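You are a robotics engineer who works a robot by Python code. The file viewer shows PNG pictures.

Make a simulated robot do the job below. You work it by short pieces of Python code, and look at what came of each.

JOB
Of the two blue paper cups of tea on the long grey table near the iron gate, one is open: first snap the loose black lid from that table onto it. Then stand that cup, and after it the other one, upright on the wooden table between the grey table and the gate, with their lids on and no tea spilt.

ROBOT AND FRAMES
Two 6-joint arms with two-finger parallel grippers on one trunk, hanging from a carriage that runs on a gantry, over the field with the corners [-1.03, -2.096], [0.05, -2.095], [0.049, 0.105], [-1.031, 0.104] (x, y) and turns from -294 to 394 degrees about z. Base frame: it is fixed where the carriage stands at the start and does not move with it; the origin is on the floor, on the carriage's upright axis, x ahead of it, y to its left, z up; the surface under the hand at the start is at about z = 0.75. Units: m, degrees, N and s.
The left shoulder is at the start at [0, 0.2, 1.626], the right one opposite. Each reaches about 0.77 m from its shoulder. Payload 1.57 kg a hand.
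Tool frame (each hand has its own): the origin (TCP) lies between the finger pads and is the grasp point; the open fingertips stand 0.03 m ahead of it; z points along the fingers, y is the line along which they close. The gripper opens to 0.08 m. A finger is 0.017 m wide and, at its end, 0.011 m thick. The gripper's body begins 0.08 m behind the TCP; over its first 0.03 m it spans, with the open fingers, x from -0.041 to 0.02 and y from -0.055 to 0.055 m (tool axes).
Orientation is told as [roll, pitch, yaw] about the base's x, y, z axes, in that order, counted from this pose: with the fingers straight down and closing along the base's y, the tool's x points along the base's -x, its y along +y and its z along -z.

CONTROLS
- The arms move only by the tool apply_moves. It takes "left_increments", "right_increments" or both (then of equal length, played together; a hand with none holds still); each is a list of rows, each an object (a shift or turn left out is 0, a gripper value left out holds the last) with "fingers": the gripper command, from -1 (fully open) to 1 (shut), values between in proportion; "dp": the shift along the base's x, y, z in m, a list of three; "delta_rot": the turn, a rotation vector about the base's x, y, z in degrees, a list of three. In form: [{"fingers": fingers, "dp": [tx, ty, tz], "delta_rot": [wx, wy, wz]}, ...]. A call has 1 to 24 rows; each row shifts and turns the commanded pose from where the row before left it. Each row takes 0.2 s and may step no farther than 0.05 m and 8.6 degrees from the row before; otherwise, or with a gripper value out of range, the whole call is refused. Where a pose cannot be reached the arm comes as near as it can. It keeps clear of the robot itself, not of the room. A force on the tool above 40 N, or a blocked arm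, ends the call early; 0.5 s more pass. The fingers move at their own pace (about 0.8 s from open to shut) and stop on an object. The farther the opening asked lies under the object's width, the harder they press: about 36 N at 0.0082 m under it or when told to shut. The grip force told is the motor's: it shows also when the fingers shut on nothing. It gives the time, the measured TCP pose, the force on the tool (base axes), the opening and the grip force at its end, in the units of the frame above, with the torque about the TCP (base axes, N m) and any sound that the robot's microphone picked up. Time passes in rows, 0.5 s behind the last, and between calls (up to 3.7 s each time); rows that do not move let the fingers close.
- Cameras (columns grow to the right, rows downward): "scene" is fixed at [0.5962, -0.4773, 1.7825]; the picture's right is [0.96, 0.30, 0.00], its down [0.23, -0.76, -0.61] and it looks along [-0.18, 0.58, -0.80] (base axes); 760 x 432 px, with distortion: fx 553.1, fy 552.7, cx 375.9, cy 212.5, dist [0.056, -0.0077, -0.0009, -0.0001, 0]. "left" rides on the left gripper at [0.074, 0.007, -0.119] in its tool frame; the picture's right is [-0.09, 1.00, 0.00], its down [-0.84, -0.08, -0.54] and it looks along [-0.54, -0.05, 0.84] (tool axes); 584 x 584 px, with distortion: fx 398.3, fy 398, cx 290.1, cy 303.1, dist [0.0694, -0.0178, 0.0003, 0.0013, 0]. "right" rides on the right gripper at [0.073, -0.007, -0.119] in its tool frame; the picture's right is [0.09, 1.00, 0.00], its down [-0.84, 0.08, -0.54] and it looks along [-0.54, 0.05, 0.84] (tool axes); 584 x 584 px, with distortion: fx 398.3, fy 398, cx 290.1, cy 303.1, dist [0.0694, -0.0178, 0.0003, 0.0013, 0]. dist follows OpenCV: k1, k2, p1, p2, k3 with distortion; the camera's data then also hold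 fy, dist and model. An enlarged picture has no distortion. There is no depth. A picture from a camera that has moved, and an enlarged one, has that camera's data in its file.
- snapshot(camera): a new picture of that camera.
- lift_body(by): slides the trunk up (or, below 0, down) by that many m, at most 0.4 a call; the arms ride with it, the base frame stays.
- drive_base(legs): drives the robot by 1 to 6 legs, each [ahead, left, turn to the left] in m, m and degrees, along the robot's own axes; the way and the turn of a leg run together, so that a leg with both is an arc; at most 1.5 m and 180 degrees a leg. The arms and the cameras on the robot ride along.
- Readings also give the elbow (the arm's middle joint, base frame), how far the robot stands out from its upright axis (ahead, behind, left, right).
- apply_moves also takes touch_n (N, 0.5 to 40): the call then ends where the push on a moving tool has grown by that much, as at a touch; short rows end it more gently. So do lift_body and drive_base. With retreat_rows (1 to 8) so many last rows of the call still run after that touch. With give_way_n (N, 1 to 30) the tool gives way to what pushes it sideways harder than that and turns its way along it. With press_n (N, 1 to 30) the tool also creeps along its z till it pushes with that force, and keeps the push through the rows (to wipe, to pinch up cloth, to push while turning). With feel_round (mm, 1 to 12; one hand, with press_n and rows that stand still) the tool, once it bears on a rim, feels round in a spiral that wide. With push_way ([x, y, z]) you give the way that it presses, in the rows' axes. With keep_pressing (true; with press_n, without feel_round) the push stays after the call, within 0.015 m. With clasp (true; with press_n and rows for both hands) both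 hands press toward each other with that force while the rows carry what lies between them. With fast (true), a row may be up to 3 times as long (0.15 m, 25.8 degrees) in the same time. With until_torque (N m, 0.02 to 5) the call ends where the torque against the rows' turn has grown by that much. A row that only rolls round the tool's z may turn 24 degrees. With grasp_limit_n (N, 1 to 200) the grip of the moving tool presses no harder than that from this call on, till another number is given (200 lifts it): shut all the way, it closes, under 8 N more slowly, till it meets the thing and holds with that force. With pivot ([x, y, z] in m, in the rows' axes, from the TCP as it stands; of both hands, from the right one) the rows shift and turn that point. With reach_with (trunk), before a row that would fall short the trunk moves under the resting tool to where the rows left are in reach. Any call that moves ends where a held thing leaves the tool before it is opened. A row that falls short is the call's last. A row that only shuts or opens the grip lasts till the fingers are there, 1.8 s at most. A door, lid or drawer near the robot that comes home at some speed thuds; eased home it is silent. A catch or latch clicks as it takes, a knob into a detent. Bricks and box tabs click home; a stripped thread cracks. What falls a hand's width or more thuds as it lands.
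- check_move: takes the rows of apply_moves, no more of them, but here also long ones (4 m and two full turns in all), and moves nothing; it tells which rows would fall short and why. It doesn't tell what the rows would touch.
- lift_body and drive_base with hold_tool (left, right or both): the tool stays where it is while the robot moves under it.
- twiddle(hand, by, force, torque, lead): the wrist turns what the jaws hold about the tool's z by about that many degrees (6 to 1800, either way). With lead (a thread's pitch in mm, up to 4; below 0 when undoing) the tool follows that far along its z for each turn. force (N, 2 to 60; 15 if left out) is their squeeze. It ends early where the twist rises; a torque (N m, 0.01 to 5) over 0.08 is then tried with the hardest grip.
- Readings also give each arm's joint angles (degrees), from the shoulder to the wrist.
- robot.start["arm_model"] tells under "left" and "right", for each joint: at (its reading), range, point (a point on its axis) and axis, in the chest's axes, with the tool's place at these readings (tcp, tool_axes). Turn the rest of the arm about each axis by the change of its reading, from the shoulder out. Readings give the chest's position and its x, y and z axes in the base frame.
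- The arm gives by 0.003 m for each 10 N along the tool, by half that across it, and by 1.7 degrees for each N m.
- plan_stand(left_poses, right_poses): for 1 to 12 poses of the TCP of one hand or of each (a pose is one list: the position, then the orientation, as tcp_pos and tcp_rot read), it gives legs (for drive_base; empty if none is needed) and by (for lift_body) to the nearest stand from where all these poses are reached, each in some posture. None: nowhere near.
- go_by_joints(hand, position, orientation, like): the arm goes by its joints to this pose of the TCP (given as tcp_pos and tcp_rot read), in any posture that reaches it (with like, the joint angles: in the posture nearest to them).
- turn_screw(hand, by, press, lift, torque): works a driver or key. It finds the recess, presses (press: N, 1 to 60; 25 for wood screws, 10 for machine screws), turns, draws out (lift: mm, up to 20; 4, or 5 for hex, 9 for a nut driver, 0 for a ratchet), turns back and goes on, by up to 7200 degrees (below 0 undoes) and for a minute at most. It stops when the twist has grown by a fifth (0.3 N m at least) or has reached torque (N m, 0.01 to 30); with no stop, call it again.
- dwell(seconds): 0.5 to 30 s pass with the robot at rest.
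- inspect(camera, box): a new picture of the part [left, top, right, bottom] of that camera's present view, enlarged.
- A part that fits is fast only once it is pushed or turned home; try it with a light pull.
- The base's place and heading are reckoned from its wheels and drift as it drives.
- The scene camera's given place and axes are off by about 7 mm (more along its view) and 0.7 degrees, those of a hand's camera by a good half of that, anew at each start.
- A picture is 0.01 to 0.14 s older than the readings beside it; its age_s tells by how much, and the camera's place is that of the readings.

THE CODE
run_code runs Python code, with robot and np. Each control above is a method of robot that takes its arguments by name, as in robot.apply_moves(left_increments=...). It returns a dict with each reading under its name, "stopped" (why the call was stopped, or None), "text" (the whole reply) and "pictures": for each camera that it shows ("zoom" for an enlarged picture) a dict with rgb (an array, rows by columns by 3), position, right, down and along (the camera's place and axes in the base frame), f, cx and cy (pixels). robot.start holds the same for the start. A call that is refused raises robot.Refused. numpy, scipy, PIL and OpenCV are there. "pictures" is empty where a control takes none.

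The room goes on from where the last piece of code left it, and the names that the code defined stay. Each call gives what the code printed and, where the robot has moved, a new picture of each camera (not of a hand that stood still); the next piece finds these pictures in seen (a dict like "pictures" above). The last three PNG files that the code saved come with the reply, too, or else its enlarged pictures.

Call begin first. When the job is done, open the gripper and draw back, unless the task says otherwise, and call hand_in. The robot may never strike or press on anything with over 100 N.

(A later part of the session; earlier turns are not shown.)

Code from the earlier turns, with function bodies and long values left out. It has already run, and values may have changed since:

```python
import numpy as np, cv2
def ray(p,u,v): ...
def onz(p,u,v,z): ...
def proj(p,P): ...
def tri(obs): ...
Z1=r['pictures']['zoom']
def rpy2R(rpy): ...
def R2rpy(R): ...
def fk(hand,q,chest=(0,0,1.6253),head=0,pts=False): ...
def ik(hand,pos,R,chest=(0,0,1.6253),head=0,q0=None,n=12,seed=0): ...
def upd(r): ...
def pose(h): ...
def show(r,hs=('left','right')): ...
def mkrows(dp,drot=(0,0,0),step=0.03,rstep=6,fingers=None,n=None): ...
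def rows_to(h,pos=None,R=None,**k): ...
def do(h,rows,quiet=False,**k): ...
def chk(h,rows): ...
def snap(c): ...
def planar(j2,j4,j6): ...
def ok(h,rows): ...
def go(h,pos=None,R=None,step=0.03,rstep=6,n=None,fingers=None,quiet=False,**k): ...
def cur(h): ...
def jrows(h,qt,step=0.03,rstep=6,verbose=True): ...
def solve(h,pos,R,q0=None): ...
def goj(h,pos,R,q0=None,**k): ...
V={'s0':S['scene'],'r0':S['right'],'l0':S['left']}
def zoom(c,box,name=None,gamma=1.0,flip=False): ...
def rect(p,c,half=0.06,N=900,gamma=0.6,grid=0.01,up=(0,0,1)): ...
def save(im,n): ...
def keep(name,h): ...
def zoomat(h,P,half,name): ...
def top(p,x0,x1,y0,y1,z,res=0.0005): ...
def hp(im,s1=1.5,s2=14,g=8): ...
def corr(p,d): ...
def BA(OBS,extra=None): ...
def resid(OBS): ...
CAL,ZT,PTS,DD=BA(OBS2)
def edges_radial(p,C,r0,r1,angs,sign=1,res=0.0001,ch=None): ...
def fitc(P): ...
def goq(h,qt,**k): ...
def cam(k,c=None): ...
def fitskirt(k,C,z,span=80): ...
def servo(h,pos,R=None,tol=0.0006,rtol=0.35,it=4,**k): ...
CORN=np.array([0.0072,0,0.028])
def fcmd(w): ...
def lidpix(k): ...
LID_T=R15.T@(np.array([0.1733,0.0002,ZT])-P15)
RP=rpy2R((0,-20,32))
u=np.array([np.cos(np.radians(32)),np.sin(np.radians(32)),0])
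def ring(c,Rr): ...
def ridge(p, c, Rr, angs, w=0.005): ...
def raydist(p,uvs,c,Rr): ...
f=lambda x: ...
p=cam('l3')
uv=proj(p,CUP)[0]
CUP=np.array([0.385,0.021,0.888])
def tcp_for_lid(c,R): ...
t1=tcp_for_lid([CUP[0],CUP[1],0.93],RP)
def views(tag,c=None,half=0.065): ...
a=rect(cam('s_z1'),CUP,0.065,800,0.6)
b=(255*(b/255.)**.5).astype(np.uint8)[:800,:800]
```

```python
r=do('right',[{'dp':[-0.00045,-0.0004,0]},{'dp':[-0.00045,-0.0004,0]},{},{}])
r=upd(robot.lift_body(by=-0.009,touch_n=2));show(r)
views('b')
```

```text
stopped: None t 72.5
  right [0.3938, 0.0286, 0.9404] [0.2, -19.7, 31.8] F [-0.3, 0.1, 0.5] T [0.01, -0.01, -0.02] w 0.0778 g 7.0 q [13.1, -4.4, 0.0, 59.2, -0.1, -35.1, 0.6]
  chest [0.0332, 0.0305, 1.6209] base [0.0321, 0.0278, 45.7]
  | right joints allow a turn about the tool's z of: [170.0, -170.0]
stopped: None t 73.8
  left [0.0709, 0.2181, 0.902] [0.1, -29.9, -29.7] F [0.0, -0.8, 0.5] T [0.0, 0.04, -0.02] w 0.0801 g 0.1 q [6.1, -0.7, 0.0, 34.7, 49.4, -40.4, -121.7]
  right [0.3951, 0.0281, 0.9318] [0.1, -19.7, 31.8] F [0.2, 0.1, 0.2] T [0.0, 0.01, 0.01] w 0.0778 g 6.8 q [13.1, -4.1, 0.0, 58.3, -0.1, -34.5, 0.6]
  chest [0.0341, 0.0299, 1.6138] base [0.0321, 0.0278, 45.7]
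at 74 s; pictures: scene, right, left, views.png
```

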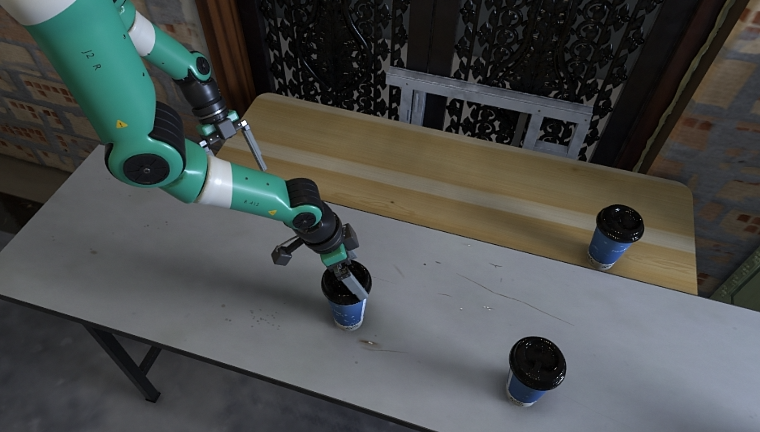

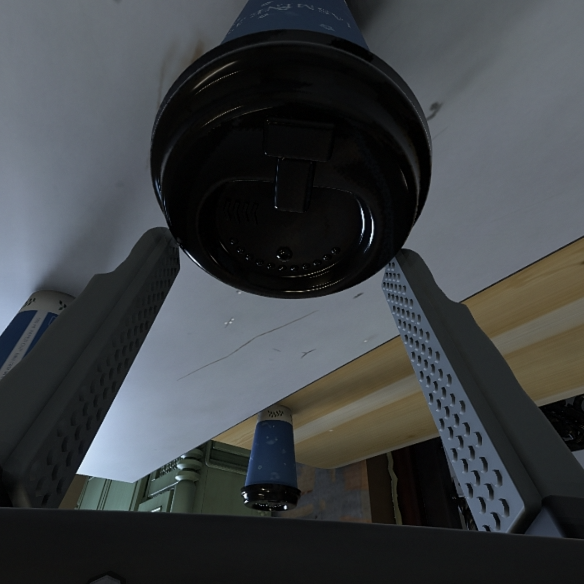

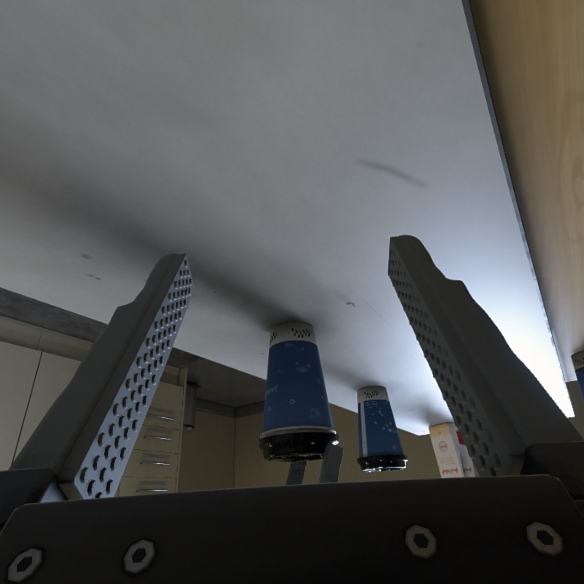

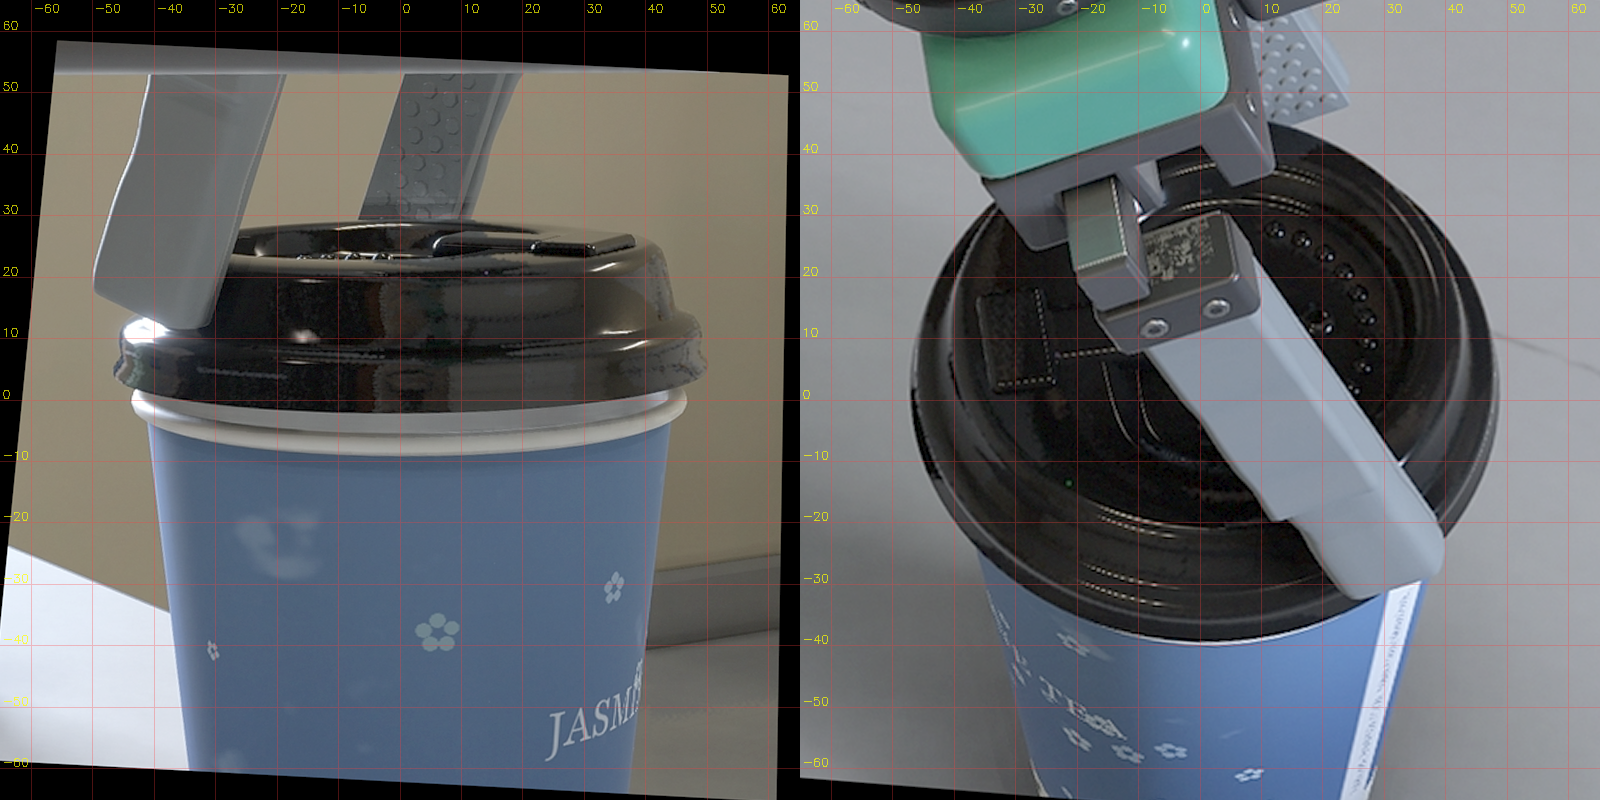

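```python
r=upd(robot.lift_body(by=-0.004,touch_n=1.8));show(r,('right',))
r=do('right',mkrows((0,0,-0.006),step=0.0005),touch_n=1.8)
views('c')
```

```text
stopped: None t 74.7
  right [0.3938, 0.0274, 0.9277] [0.1, -19.7, 31.8] F [0.6, -0.6, 0.2] T [-0.01, -0.01, -0.02] w 0.0778 g 7.2 q [13.1, -4.1, 0.0, 58.1, -0.1, -34.3, 0.6]
  chest [0.0325, 0.0299, 1.6082] base [0.0321, 0.0278, 45.7]
stopped: stopped in row 12 (right hand): the force on the tool changed by as much as was asked; the commanded pose now lies on the row's line, as far along as the tool got t 77.8
  right [0.3936, 0.0289, 0.9225] [0.1, -19.7, 31.8] F [0.3, 0.3, 0.2] T [-0.01, -0.02, 0.01] w 0.0777 g 7.2 q [13.1, -3.1, 0.0, 55.3, -0.1, -32.6, 0.7]
  chest [0.0325, 0.03, 1.6082] base [0.0321, 0.0278, 45.7]
  | right joints allow a turn about the tool's z of: [170.0, -170.0]
  | stopped in row 12 (right hand): the force on the tool changed by as much as was asked; the commanded pose now lies on the row's line, as far along as the tool got
at 78 s; pictures: scene, right, left, views.png
```

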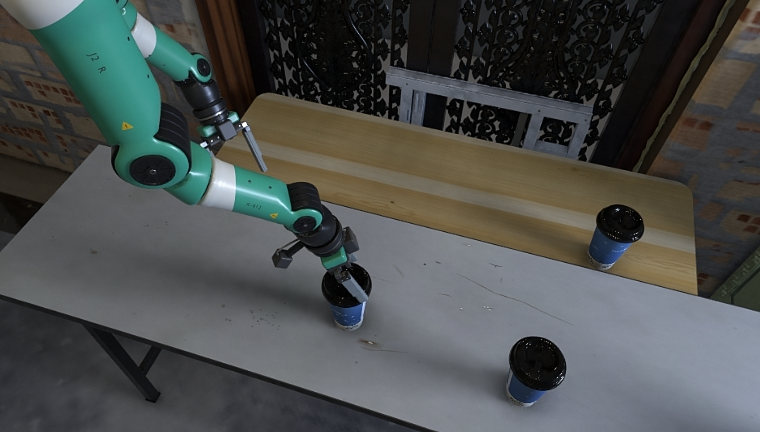

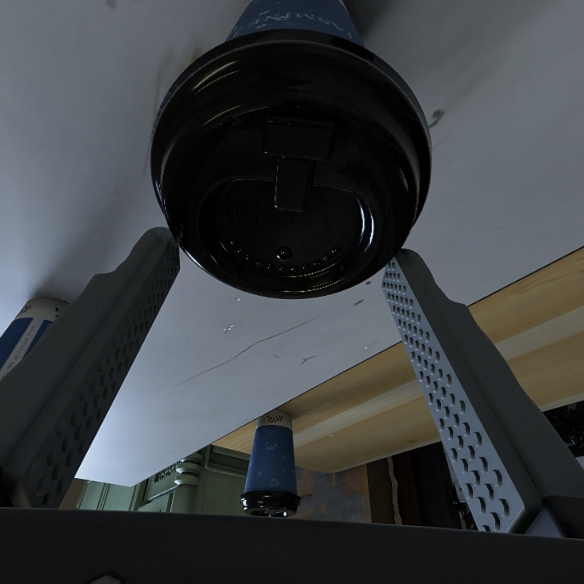

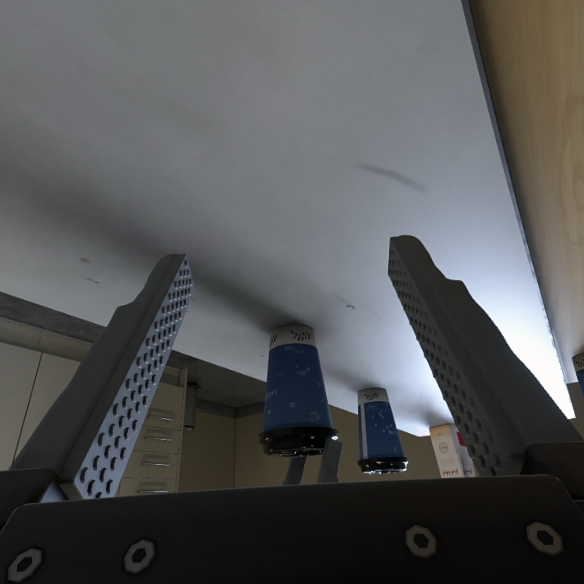

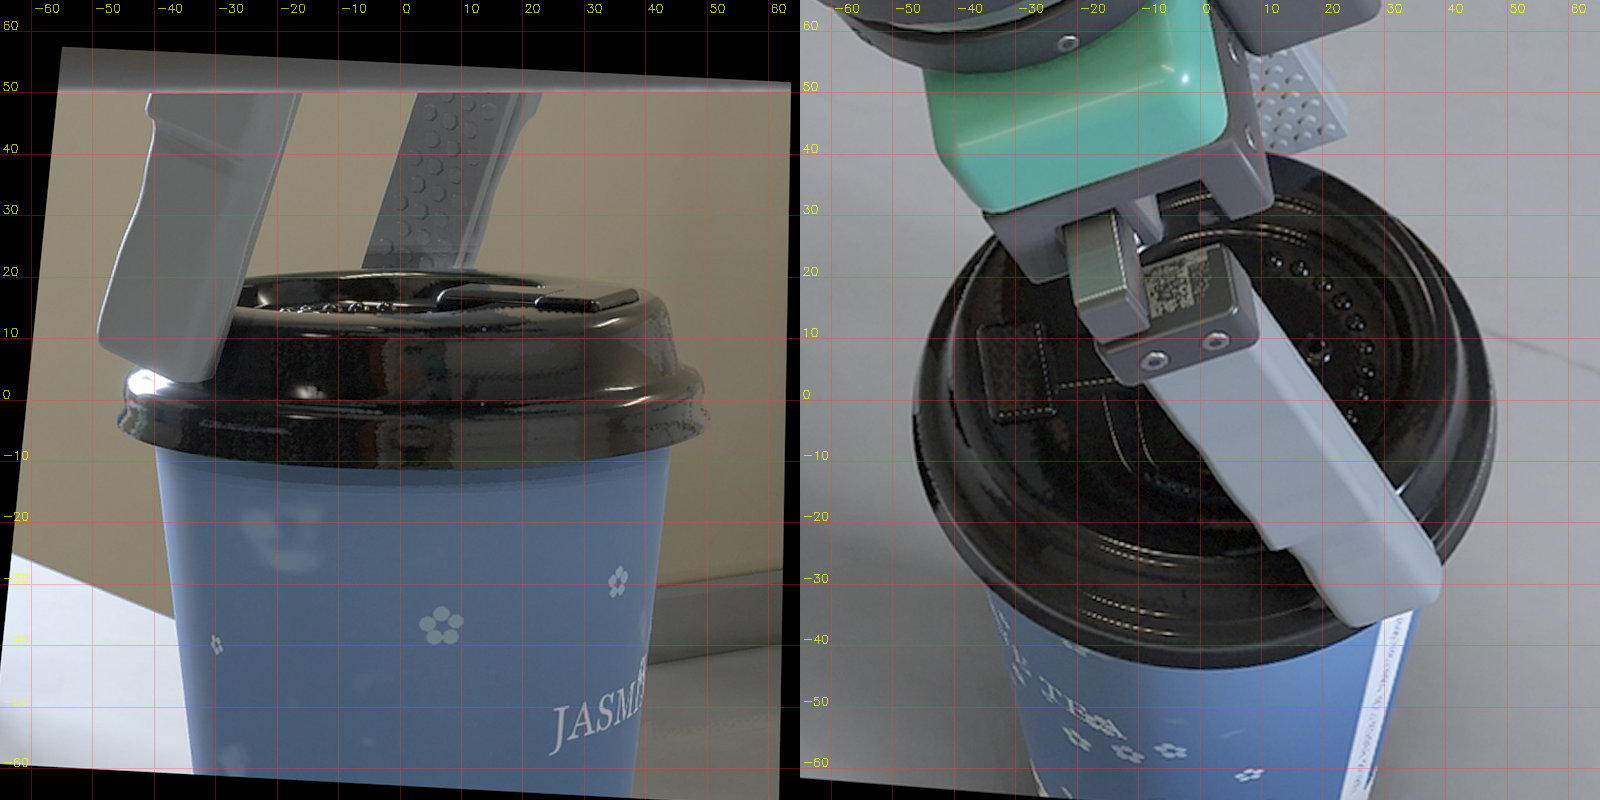

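```python
r=do('right',[{'fingers':-1},{},{}])
r=do('right',mkrows(0.008*u+[0,0,0.002],step=0.002)+mkrows((0,0,0.025),step=0.005)+[{}])
views('d');keep('r20','right')
```

```text
stopped: None t 78.5
  right [0.3933, 0.0276, 0.9224] [0.1, -19.7, 31.8] F [0.0, -1.1, 0.0] T [0.0, -0.03, -0.02] w 0.0802 g 0.1 q [13.0, -3.2, 0.0, 55.4, -0.2, -32.6, 0.7]
  chest [0.0325, 0.0299, 1.6082] base [0.0321, 0.0278, 45.7]
  | right joints allow a turn about the tool's z of: [170.0, -170.0]
stopped: None t 81.1
  right [0.4007, 0.0325, 0.9505] [0.1, -19.7, 31.8] F [-0.1, 0.7, -0.4] T [0.01, -0.05, -0.02] w 0.0802 g 0.1 q [13.2, -6.2, 0.0, 67.4, -0.1, -41.6, 0.5]
  chest [0.0325, 0.0299, 1.6082] base [0.0321, 0.0278, 45.7]
  | right joints allow a turn about the tool's z of: [170.0, -170.0]
at 81 s; pictures: scene, right, views.png
```

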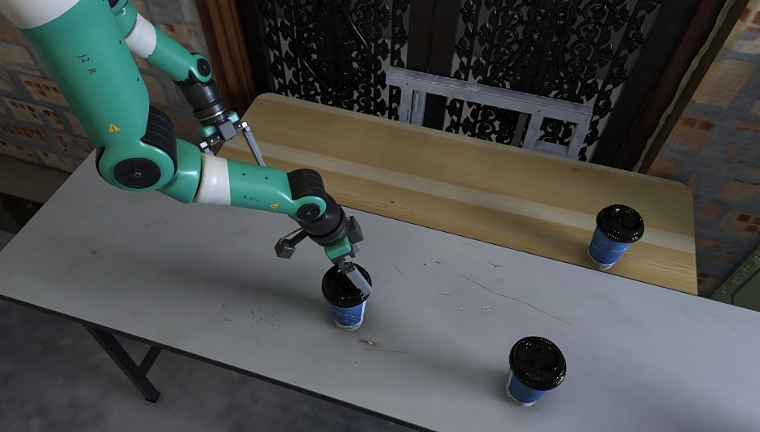

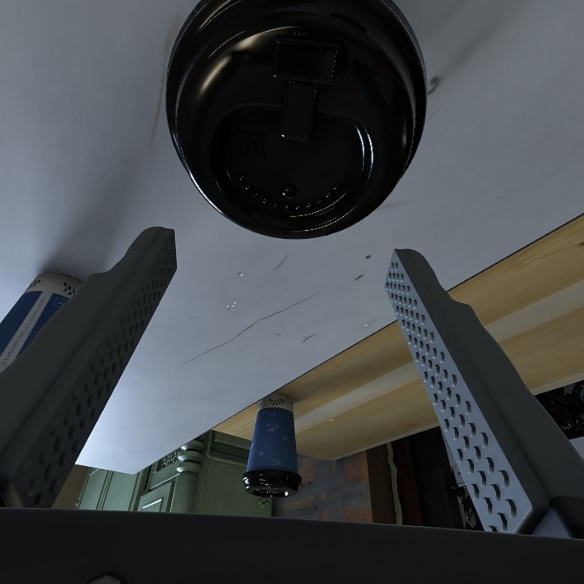

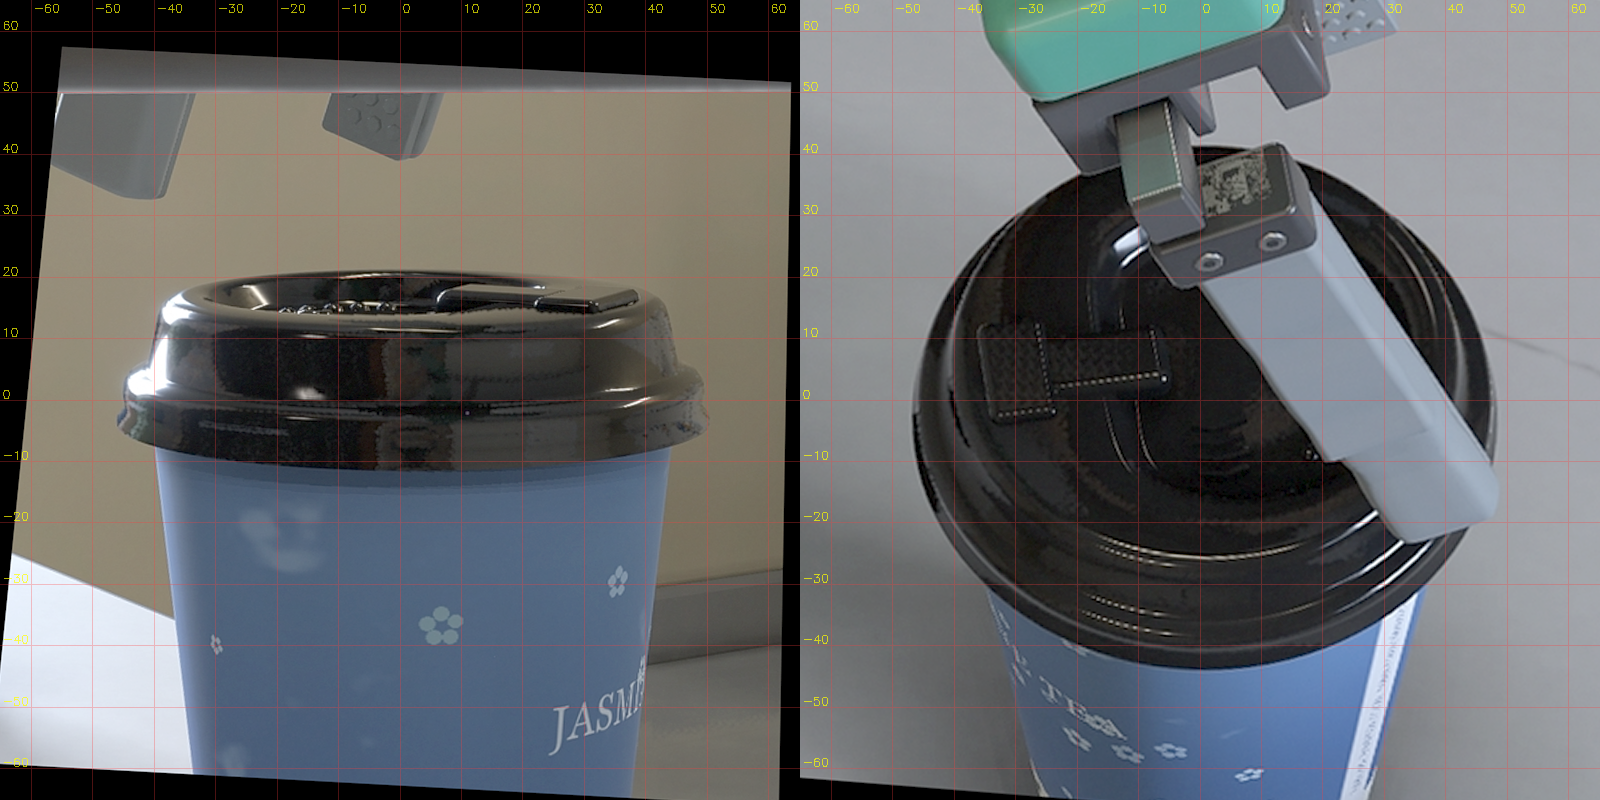

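```python
CUP=np.array([0.384,0.0205,0.888])
r=upd(robot.lift_body(by=0.015));show(r,('right',))
RV=rpy2R((0,-5,32))
tg=np.array([CUP[0],CUP[1],0.916])-RV@CORN
r=do('right',[{'fingers':fcmd(0.062)}],grasp_limit_n=200,quiet=True)
r=goj('right',tg,RV,step=0.006,rstep=3)
r=servo('right',tg,RV)
views('e');keep('r21','right')
```

```text
stopped: None t 82.0
  right [0.3988, 0.0328, 0.9646] [0.1, -19.7, 31.8] F [-0.2, 0.4, 0.5] T [0.01, 0.03, 0.01] w 0.0802 g 0.1 q [13.2, -6.2, 0.0, 67.3, 0.0, -41.4, 0.5]
  chest [0.033, 0.0304, 1.6243] base [0.0321, 0.0278, 45.7]
q [ 13.6   3.3   0.   54.    0.  -52.3  -0.1] err 0.0
path [[0.4, 0.033, 0.965], [0.398, 0.031, 0.96], [0.397, 0.03, 0.955], [0.395, 0.028, 0.952], [0.393, 0.026, 0.949], [0.39, 0.025, 0.946], [0.388, 0.023, 0.945]] n 6
stopped: None t 84.6
  right [0.3881, 0.0223, 0.9457] [-0.1, -5.2, 32.4] F [0.2, -0.7, -0.5] T [-0.03, -0.05, 0.0] w 0.0622 g 0.1 q [13.5, 2.7, 0.0, 55.2, -0.1, -52.6, -0.3]
  chest [0.033, 0.0304, 1.6242] base [0.0321, 0.0278, 45.7]
  | right joints allow a turn about the tool's z of: [170.0, -170.0]
stopped: None t 86.8
  right [0.3888, 0.0223, 0.9451] [0.1, -4.7, 32.0] F [0.4, 0.7, 0.1] T [0.0, 0.02, -0.01] w 0.0622 g 0.0 q [13.7, 3.5, 0.0, 53.9, 0.1, -52.6, -0.2]
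  chest [0.033, 0.0304, 1.6242] base [0.0321, 0.0278, 45.7]
  | right joints allow a turn about the tool's z of: [170.0, -170.0]
at 87 s; pictures: scene, right, left, views.png
```

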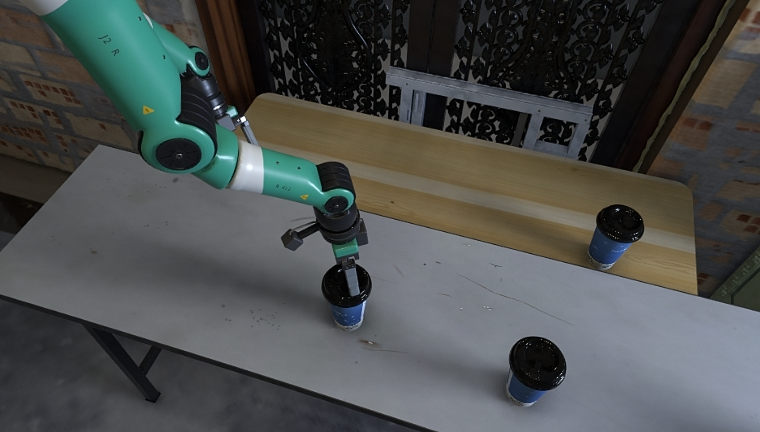

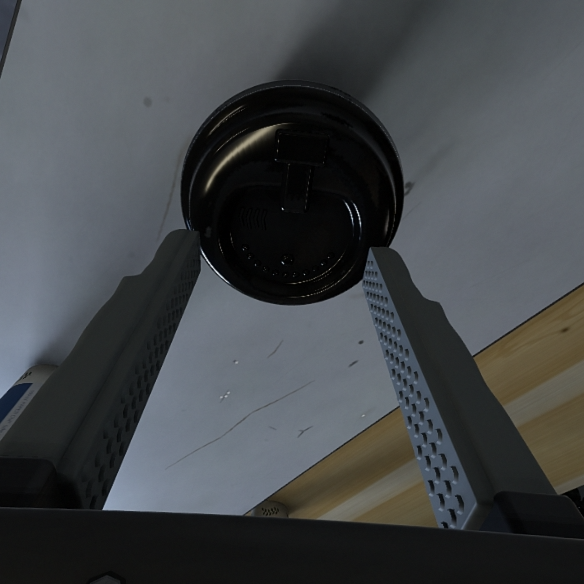

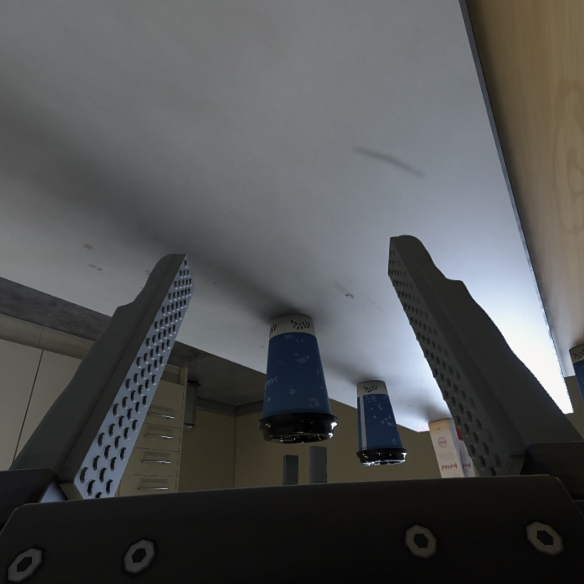

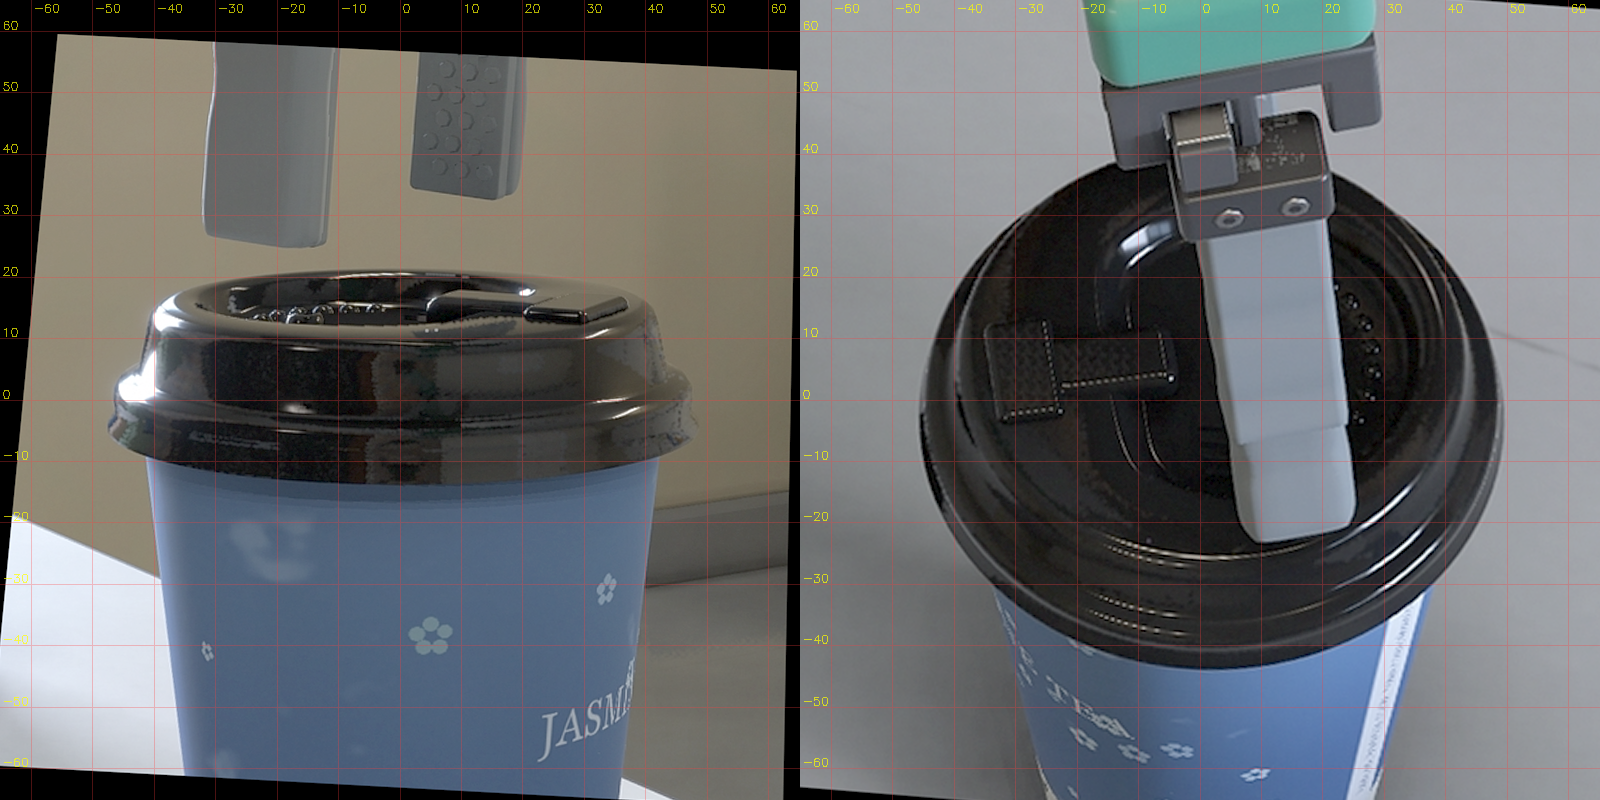

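```python
r=do('right',mkrows((0,0,-0.018),step=0.001),touch_n=2.5)
views('f')
for i in range(9):
    r=do('right',[{'dp':[0,0,-0.0008]},{},{},{}],quiet=True)
    ex=[l for l in r['text'].split('\n') if 'sound' in l.lower() or 'click' in l.lower() or 'heard' in l.lower()]
    print(i,r['right_tcp_pos'],r['right_wrist_force'],r['right_ft_torque'],r['stopped'],ex)
    if ex or r['stopped'] or r['right_wrist_force'][2]>16: break
print(r['text'])
views('g')
```

```text
stopped: stopped in row 13 (right hand): the force on the tool changed by as much as was asked; the commanded pose now lies on the row's line, as far along as the tool got t 90.0
  right [0.3881, 0.0231, 0.9326] [0.0, -4.8, 32.0] F [0.0, -0.5, -0.2] T [-0.02, -0.04, 0.0] w 0.0622 g 0.1 q [13.4, 5.9, 0.0, 46.7, 0.0, -47.9, 0.2]
  chest [0.033, 0.0304, 1.6242] base [0.0321, 0.0278, 45.7]
  | right joints allow a turn about the tool's z of: [170.0, -170.0]
  | stopped in row 13 (right hand): the force on the tool changed by as much as was asked; the commanded pose now lies on the row's line, as far along as the tool got
0 [0.3882, 0.0231, 0.9325] [-1.9, 0.0, 4.1] [-0.05, 0.02, 0.02] None []
1 [0.3877, 0.0229, 0.9338] [-2.6, -0.7, 9.1] [-0.05, 0.11, 0.0] None []
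2 [0.3878, 0.0229, 0.9337] [-3.5, 0.1, 12.7] [-0.08, 0.12, -0.01] None []
3 [0.3879, 0.023, 0.9337] [-2.9, -1.0, 11.8] [-0.06, 0.1, 0.0] None []
4 [0.3882, 0.023, 0.9336] [-4.2, -1.8, 17.3] [-0.12, 0.21, -0.01] None ['heard: snap']
time_s: 94.4
left_tcp_pos: [0.0717, 0.218, 0.9128]
left_tcp_rot: [0.1, -29.9, -29.9]
left_wrist_force: [-0.1, 0.6, 0.8]
left_mean force: [-0.07, -0.09, -0.11]
left_ft_torque: [0.0, -0.01, 0.02]
left_width: 0.0801
left_grip_force: 0.0
left_joint angles: [6.1, -0.9, 0.0, 35.2, 49.1, -40.6, -121.4]
left_elbow: [-0.092, 0.1916, 1.3197]
right_tcp_pos: [0.3882, 0.023, 0.9336]
right_tcp_rot: [0.1, -4.4, 31.9]
right_wrist_force: [-4.2, -1.8, 17.3]
right_mean force: [-3.55, -1.61, 17.44]
right_ft_torque: [-0.12, 0.21, -0.01]
right_width: 0.0622
right_grip_force: 0.3
right_joint angles: [13.5, 6.7, 0.0, 45.5, 0.1, -47.8, 0.1]
right_elbow: [0.2337, -0.0738, 1.3265]
right joints allow a turn about the tool's z of: [170.0, -170.0]
trunk travel left (down, up): [-0.623, 0.013]
robot x, y, heading: [0.0321, 0.0278, 45.7]
stands out: [0.282, 0.094, 0.272, 0.305]
chest position: [0.0331, 0.0303, 1.6243]
chest axes: [[0.7008, 0.7133, -0.0001], [-0.7133, 0.7008, -0.0003], [-0.0001, 0.0002, 1.0]]
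heard: snap
at 94 s; pictures: scene, right, views.png
```

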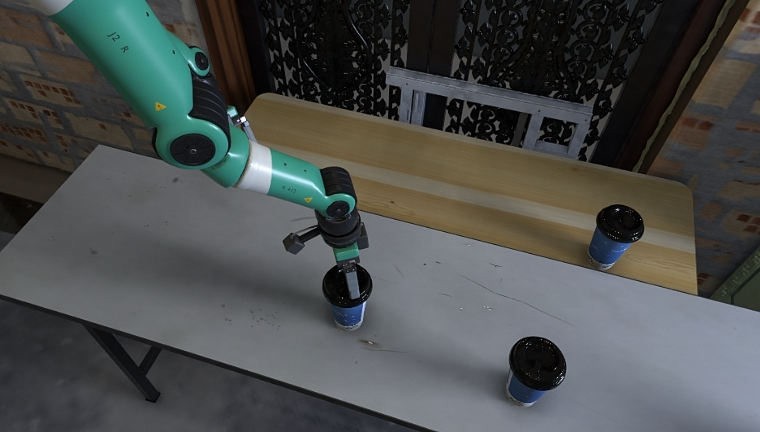

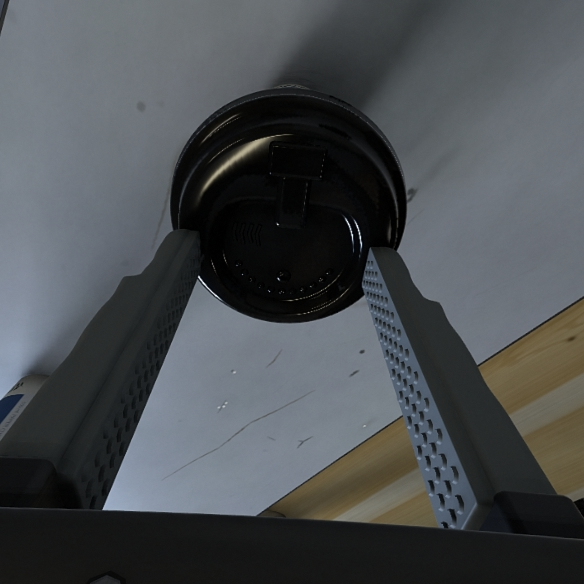

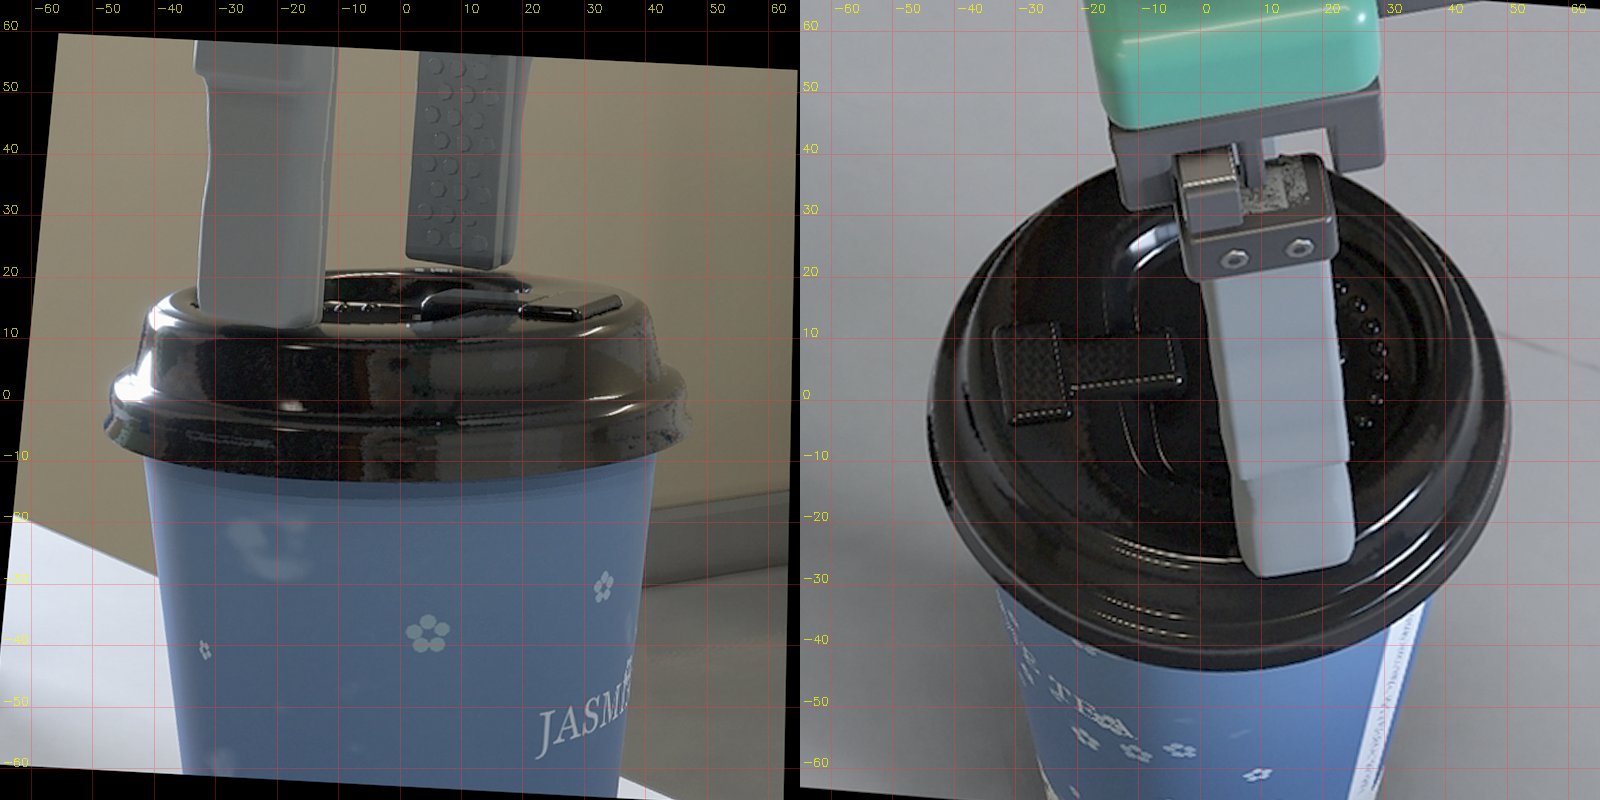

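```python
r=do('right',mkrows([0,0,0.006]-0.0008*u,step=0.001)+mkrows((0,0,0.008),step=0.003)+[{}])
r=goj('right',(0.36,0.005,0.985),rpy2R((0,-22,32)),step=0.01,rstep=3)
views('h');keep('r22','right');keep('l4','left')
zoom('left',[245,305,395,455],'l4c1',0.6);zoom('left',[335,375,432,472],'l4c2',0.6)
C2=np.array([0.745,-0.034,0.888])
a=rect(cam('l4c1'),CUP-[0,0,0.058],0.09,900,0.6);b=rect(cam('l4c2'),C2-[0,0,0.058],0.09,900,0.6)
save(np.hstack([a,b]),'a.png')
import os
for f_ in('l4c1.png','l4c2.png'):os.remove(f_)
```

```text
stopped: None t 96.8
  right [0.3866, 0.0243, 0.9419] [0.1, -4.8, 32.0] F [0.2, 0.6, 0.5] T [0.02, 0.03, -0.01] w 0.0622 g 0.1 q [13.3, 3.6, 0.0, 52.9, 0.0, -51.8, 0.3]
  chest [0.033, 0.0304, 1.6242] base [0.0321, 0.0278, 45.7]
  | right joints allow a turn about the tool's z of: [170.0, -170.0]
q [ 13.8 -18.4   0.   82.5   0.2 -42.1  -0.5] err 0.0
path [[0.386, 0.023, 0.942], [0.383, 0.021, 0.944], [0.38, 0.019, 0.947], [0.377, 0.017, 0.95], [0.374, 0.014, 0.955], [0.37, 0.012, 0.961], [0.367, 0.01, 0.968], [0.363, 0.007, 0.976], [0.36, 0.005, 0.985]] n 8
stopped: None t 98.8
  right [0.3623, 0.0054, 0.9859] [-0.2, -22.2, 32.1] F [0.0, -0.1, -0.4] T [0.02, 0.03, 0.02] w 0.0622 g 0.0 q [13.6, -18.4, 0.0, 83.0, -0.3, -42.4, 0.1]
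  chest [0.033, 0.0305, 1.6242] base [0.0321, 0.0278, 45.7]
  | right joints allow a turn about the tool's z of: [170.0, -170.0]
at 99 s; pictures: scene, right, views.png, a.png
```

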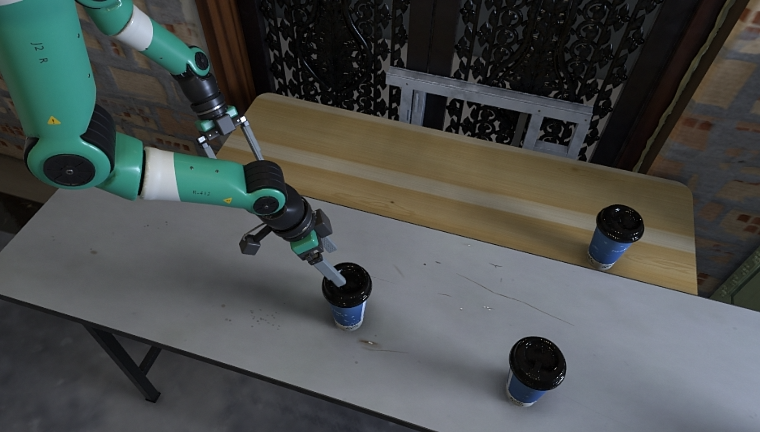

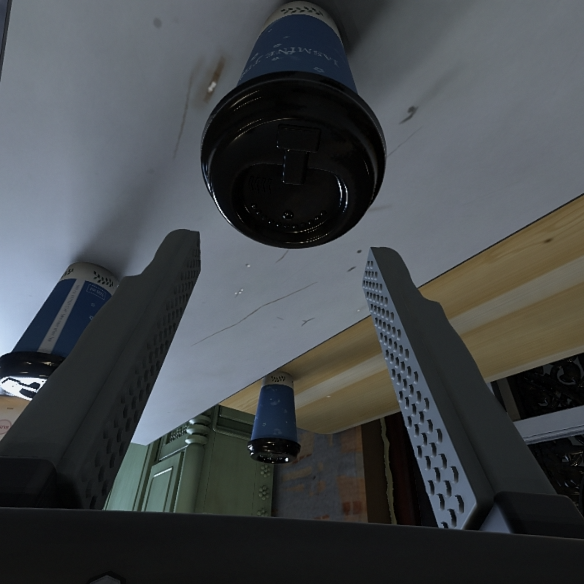

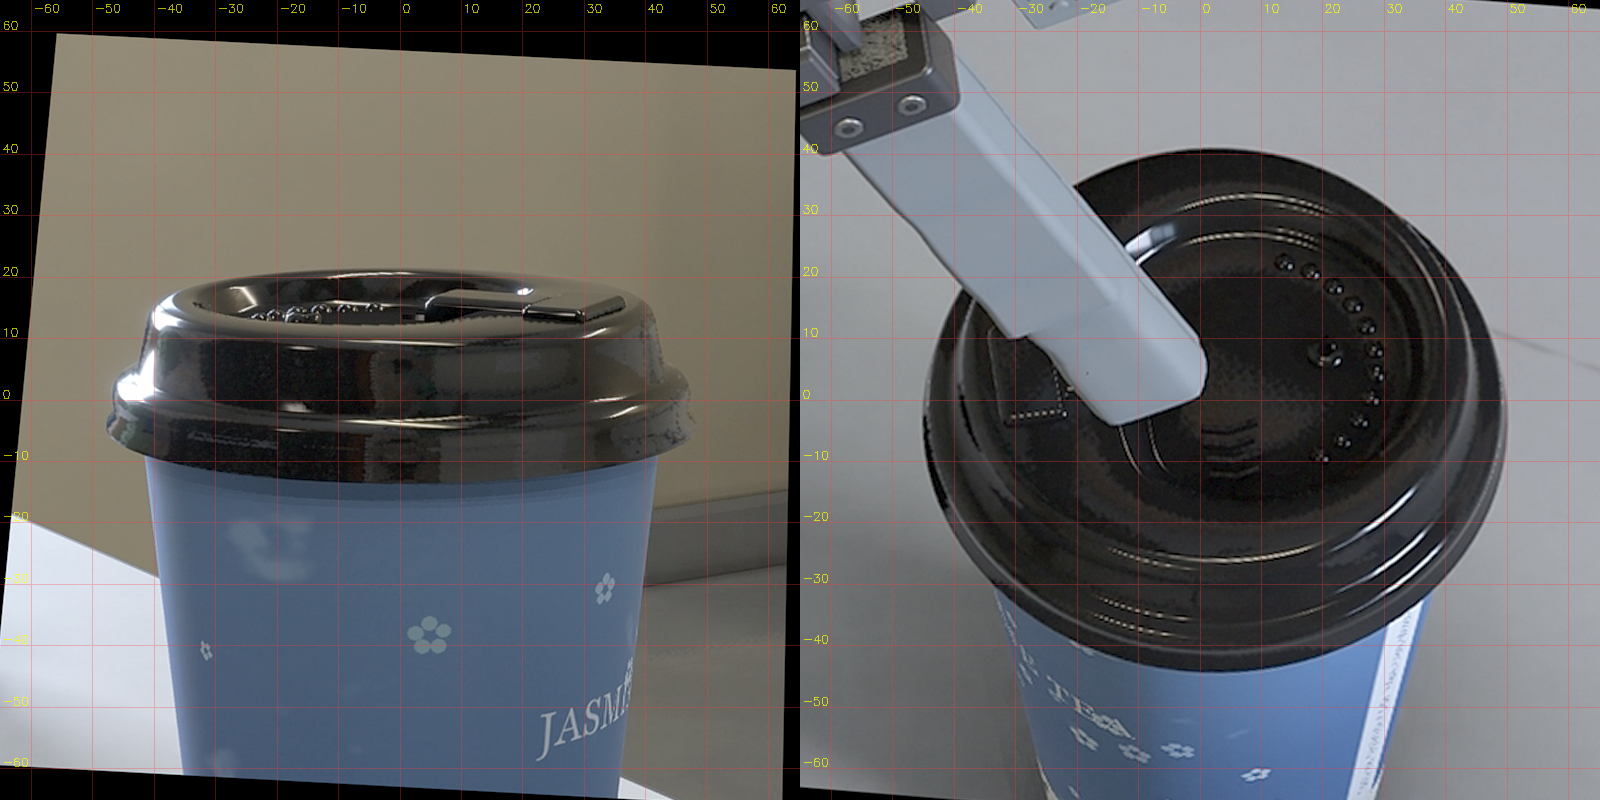

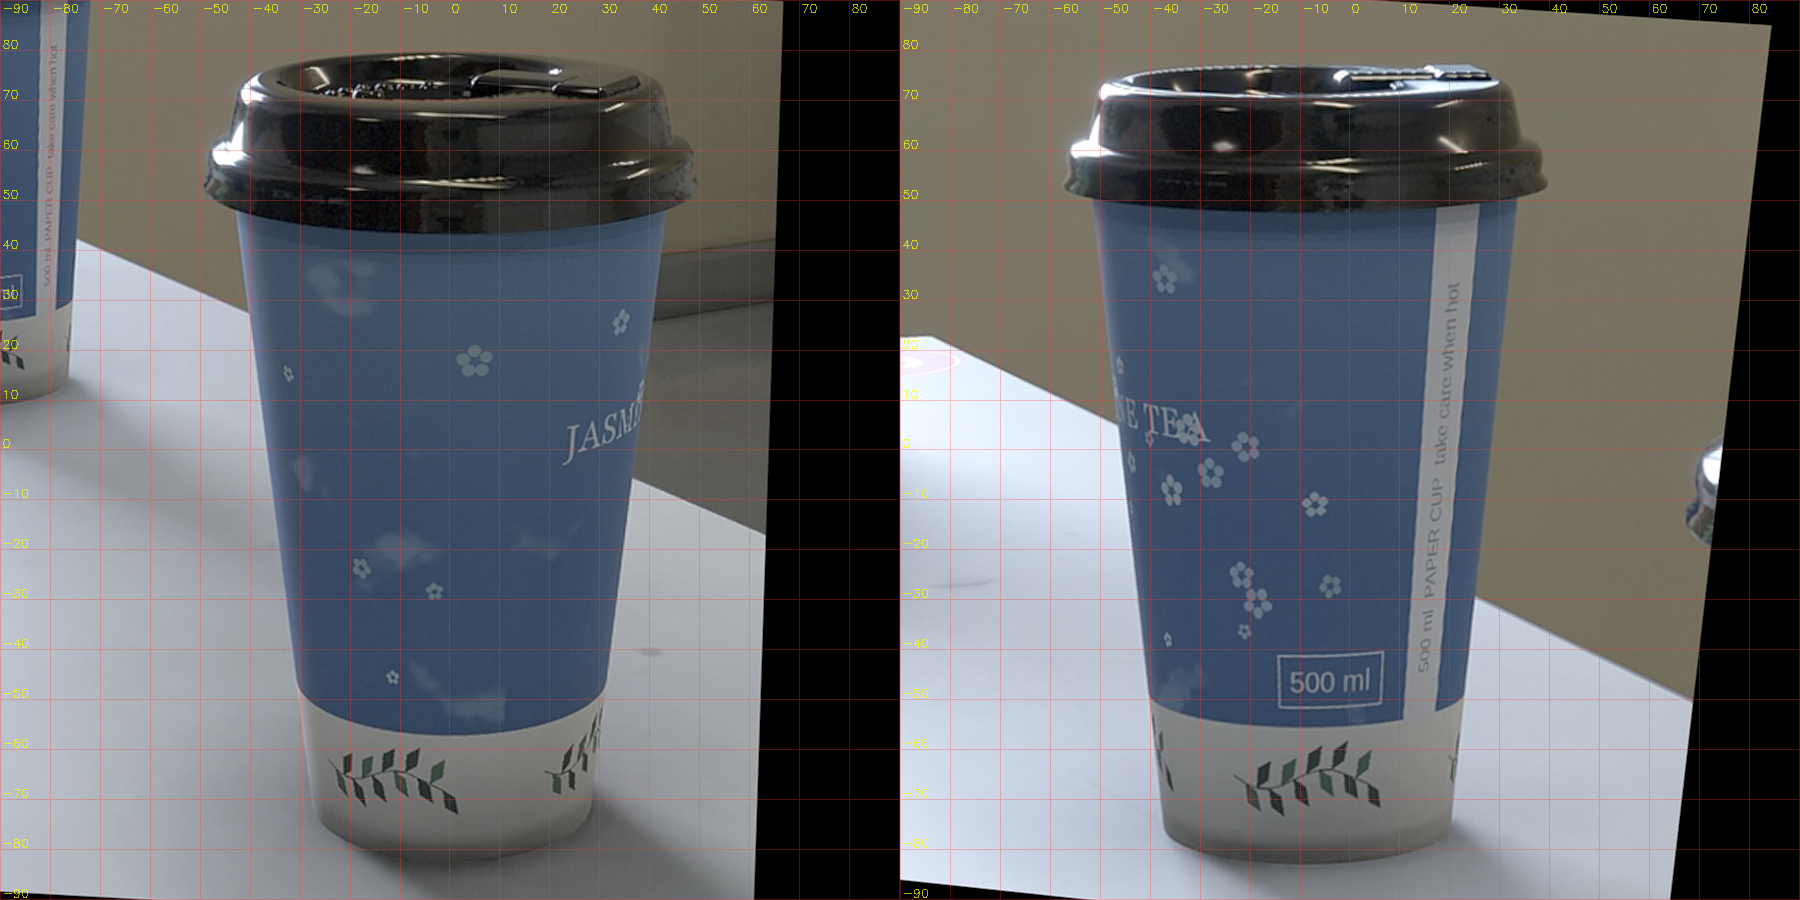

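```python
print('knot',tri([(cam('s1'),392,202),(cam('l0'),466,112),(cam('r8'),78,266),(cam('r18'),512,298),(cam('r20'),552,234)]))
print('cup3',tri([(cam('s1'),620,219),(cam('r22'),273,455),(cam('r20'),272,489),(cam('l1'),376,199)]))
print('cup2',tri([(cam('s1'),538.5,360),(cam('l4'),382,461),(cam('l1'),157,198),(cam('r1'),136,495)]))
for z in(0.72,):
    print([onz(cam('s1'),*uv,z) for uv in[(262,94),(450,131),(688,183),(697,294),(208,170)]])
print([onz(cam('s1'),*uv,ZT) for uv in[(208,171),(450,234),(697,296)]])
t=top(cam('s1'),-0.15,1.15,-0.25,0.7,0.72,0.001)
for x in np.arange(-0.1,1.15,0.1):cv2.line(t,(int((x+.15)*1000),0),(int((x+.15)*1000),950),(255,0,0),1);cv2.putText(t,'%.1f'%x,(int((x+.15)*1000),12),0,.5,(255,255,0))
for y in np.arange(-0.2,0.7,0.1):cv2.line(t,(0,int((.7-y)*1000)),(1300,int((.7-y)*1000)),(255,0,0),1);cv2.putText(t,'%.1f'%y,(0,int((.7-y)*1000)),0,.5,(255,255,0))
save(t,'a.png')
```

```text
knot (array([0.3815, 0.3704, 0.7192]), [array([2.2, 1.6]), array([-3., -1.]), array([-2. , -5.6]), array([-5.3, -2.8]), array([23.8,  7.8])])
cup3 (array([0.8695, 0.3498, 0.8762]), [array([0.2, 0.4]), array([0.9, 0.1]), array([-0.4,  0.6]), array([-0.2, -0.3])])
cup2 (array([ 0.7442, -0.0241,  0.9005]), [array([-0.7, -0.4]), array([ 0.3, -0.4]), array([1. , 0.6]), array([-1.6, -0.3])])
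[array([-0.1062,  0.648 ,  0.72  ]), array([0.4551, 0.668 , 0.72  ]), array([1.0716, 0.6646, 0.72  ]), array([1.0815, 0.3291, 0.72  ]), array([-0.1104,  0.3277,  0.72  ])]
[array([-0.087 ,  0.2998,  0.753 ]), array([0.5371, 0.2964, 0.753 ]), array([1.0663, 0.299 , 0.753 ])]
at 99 s; pictures: a.png
```

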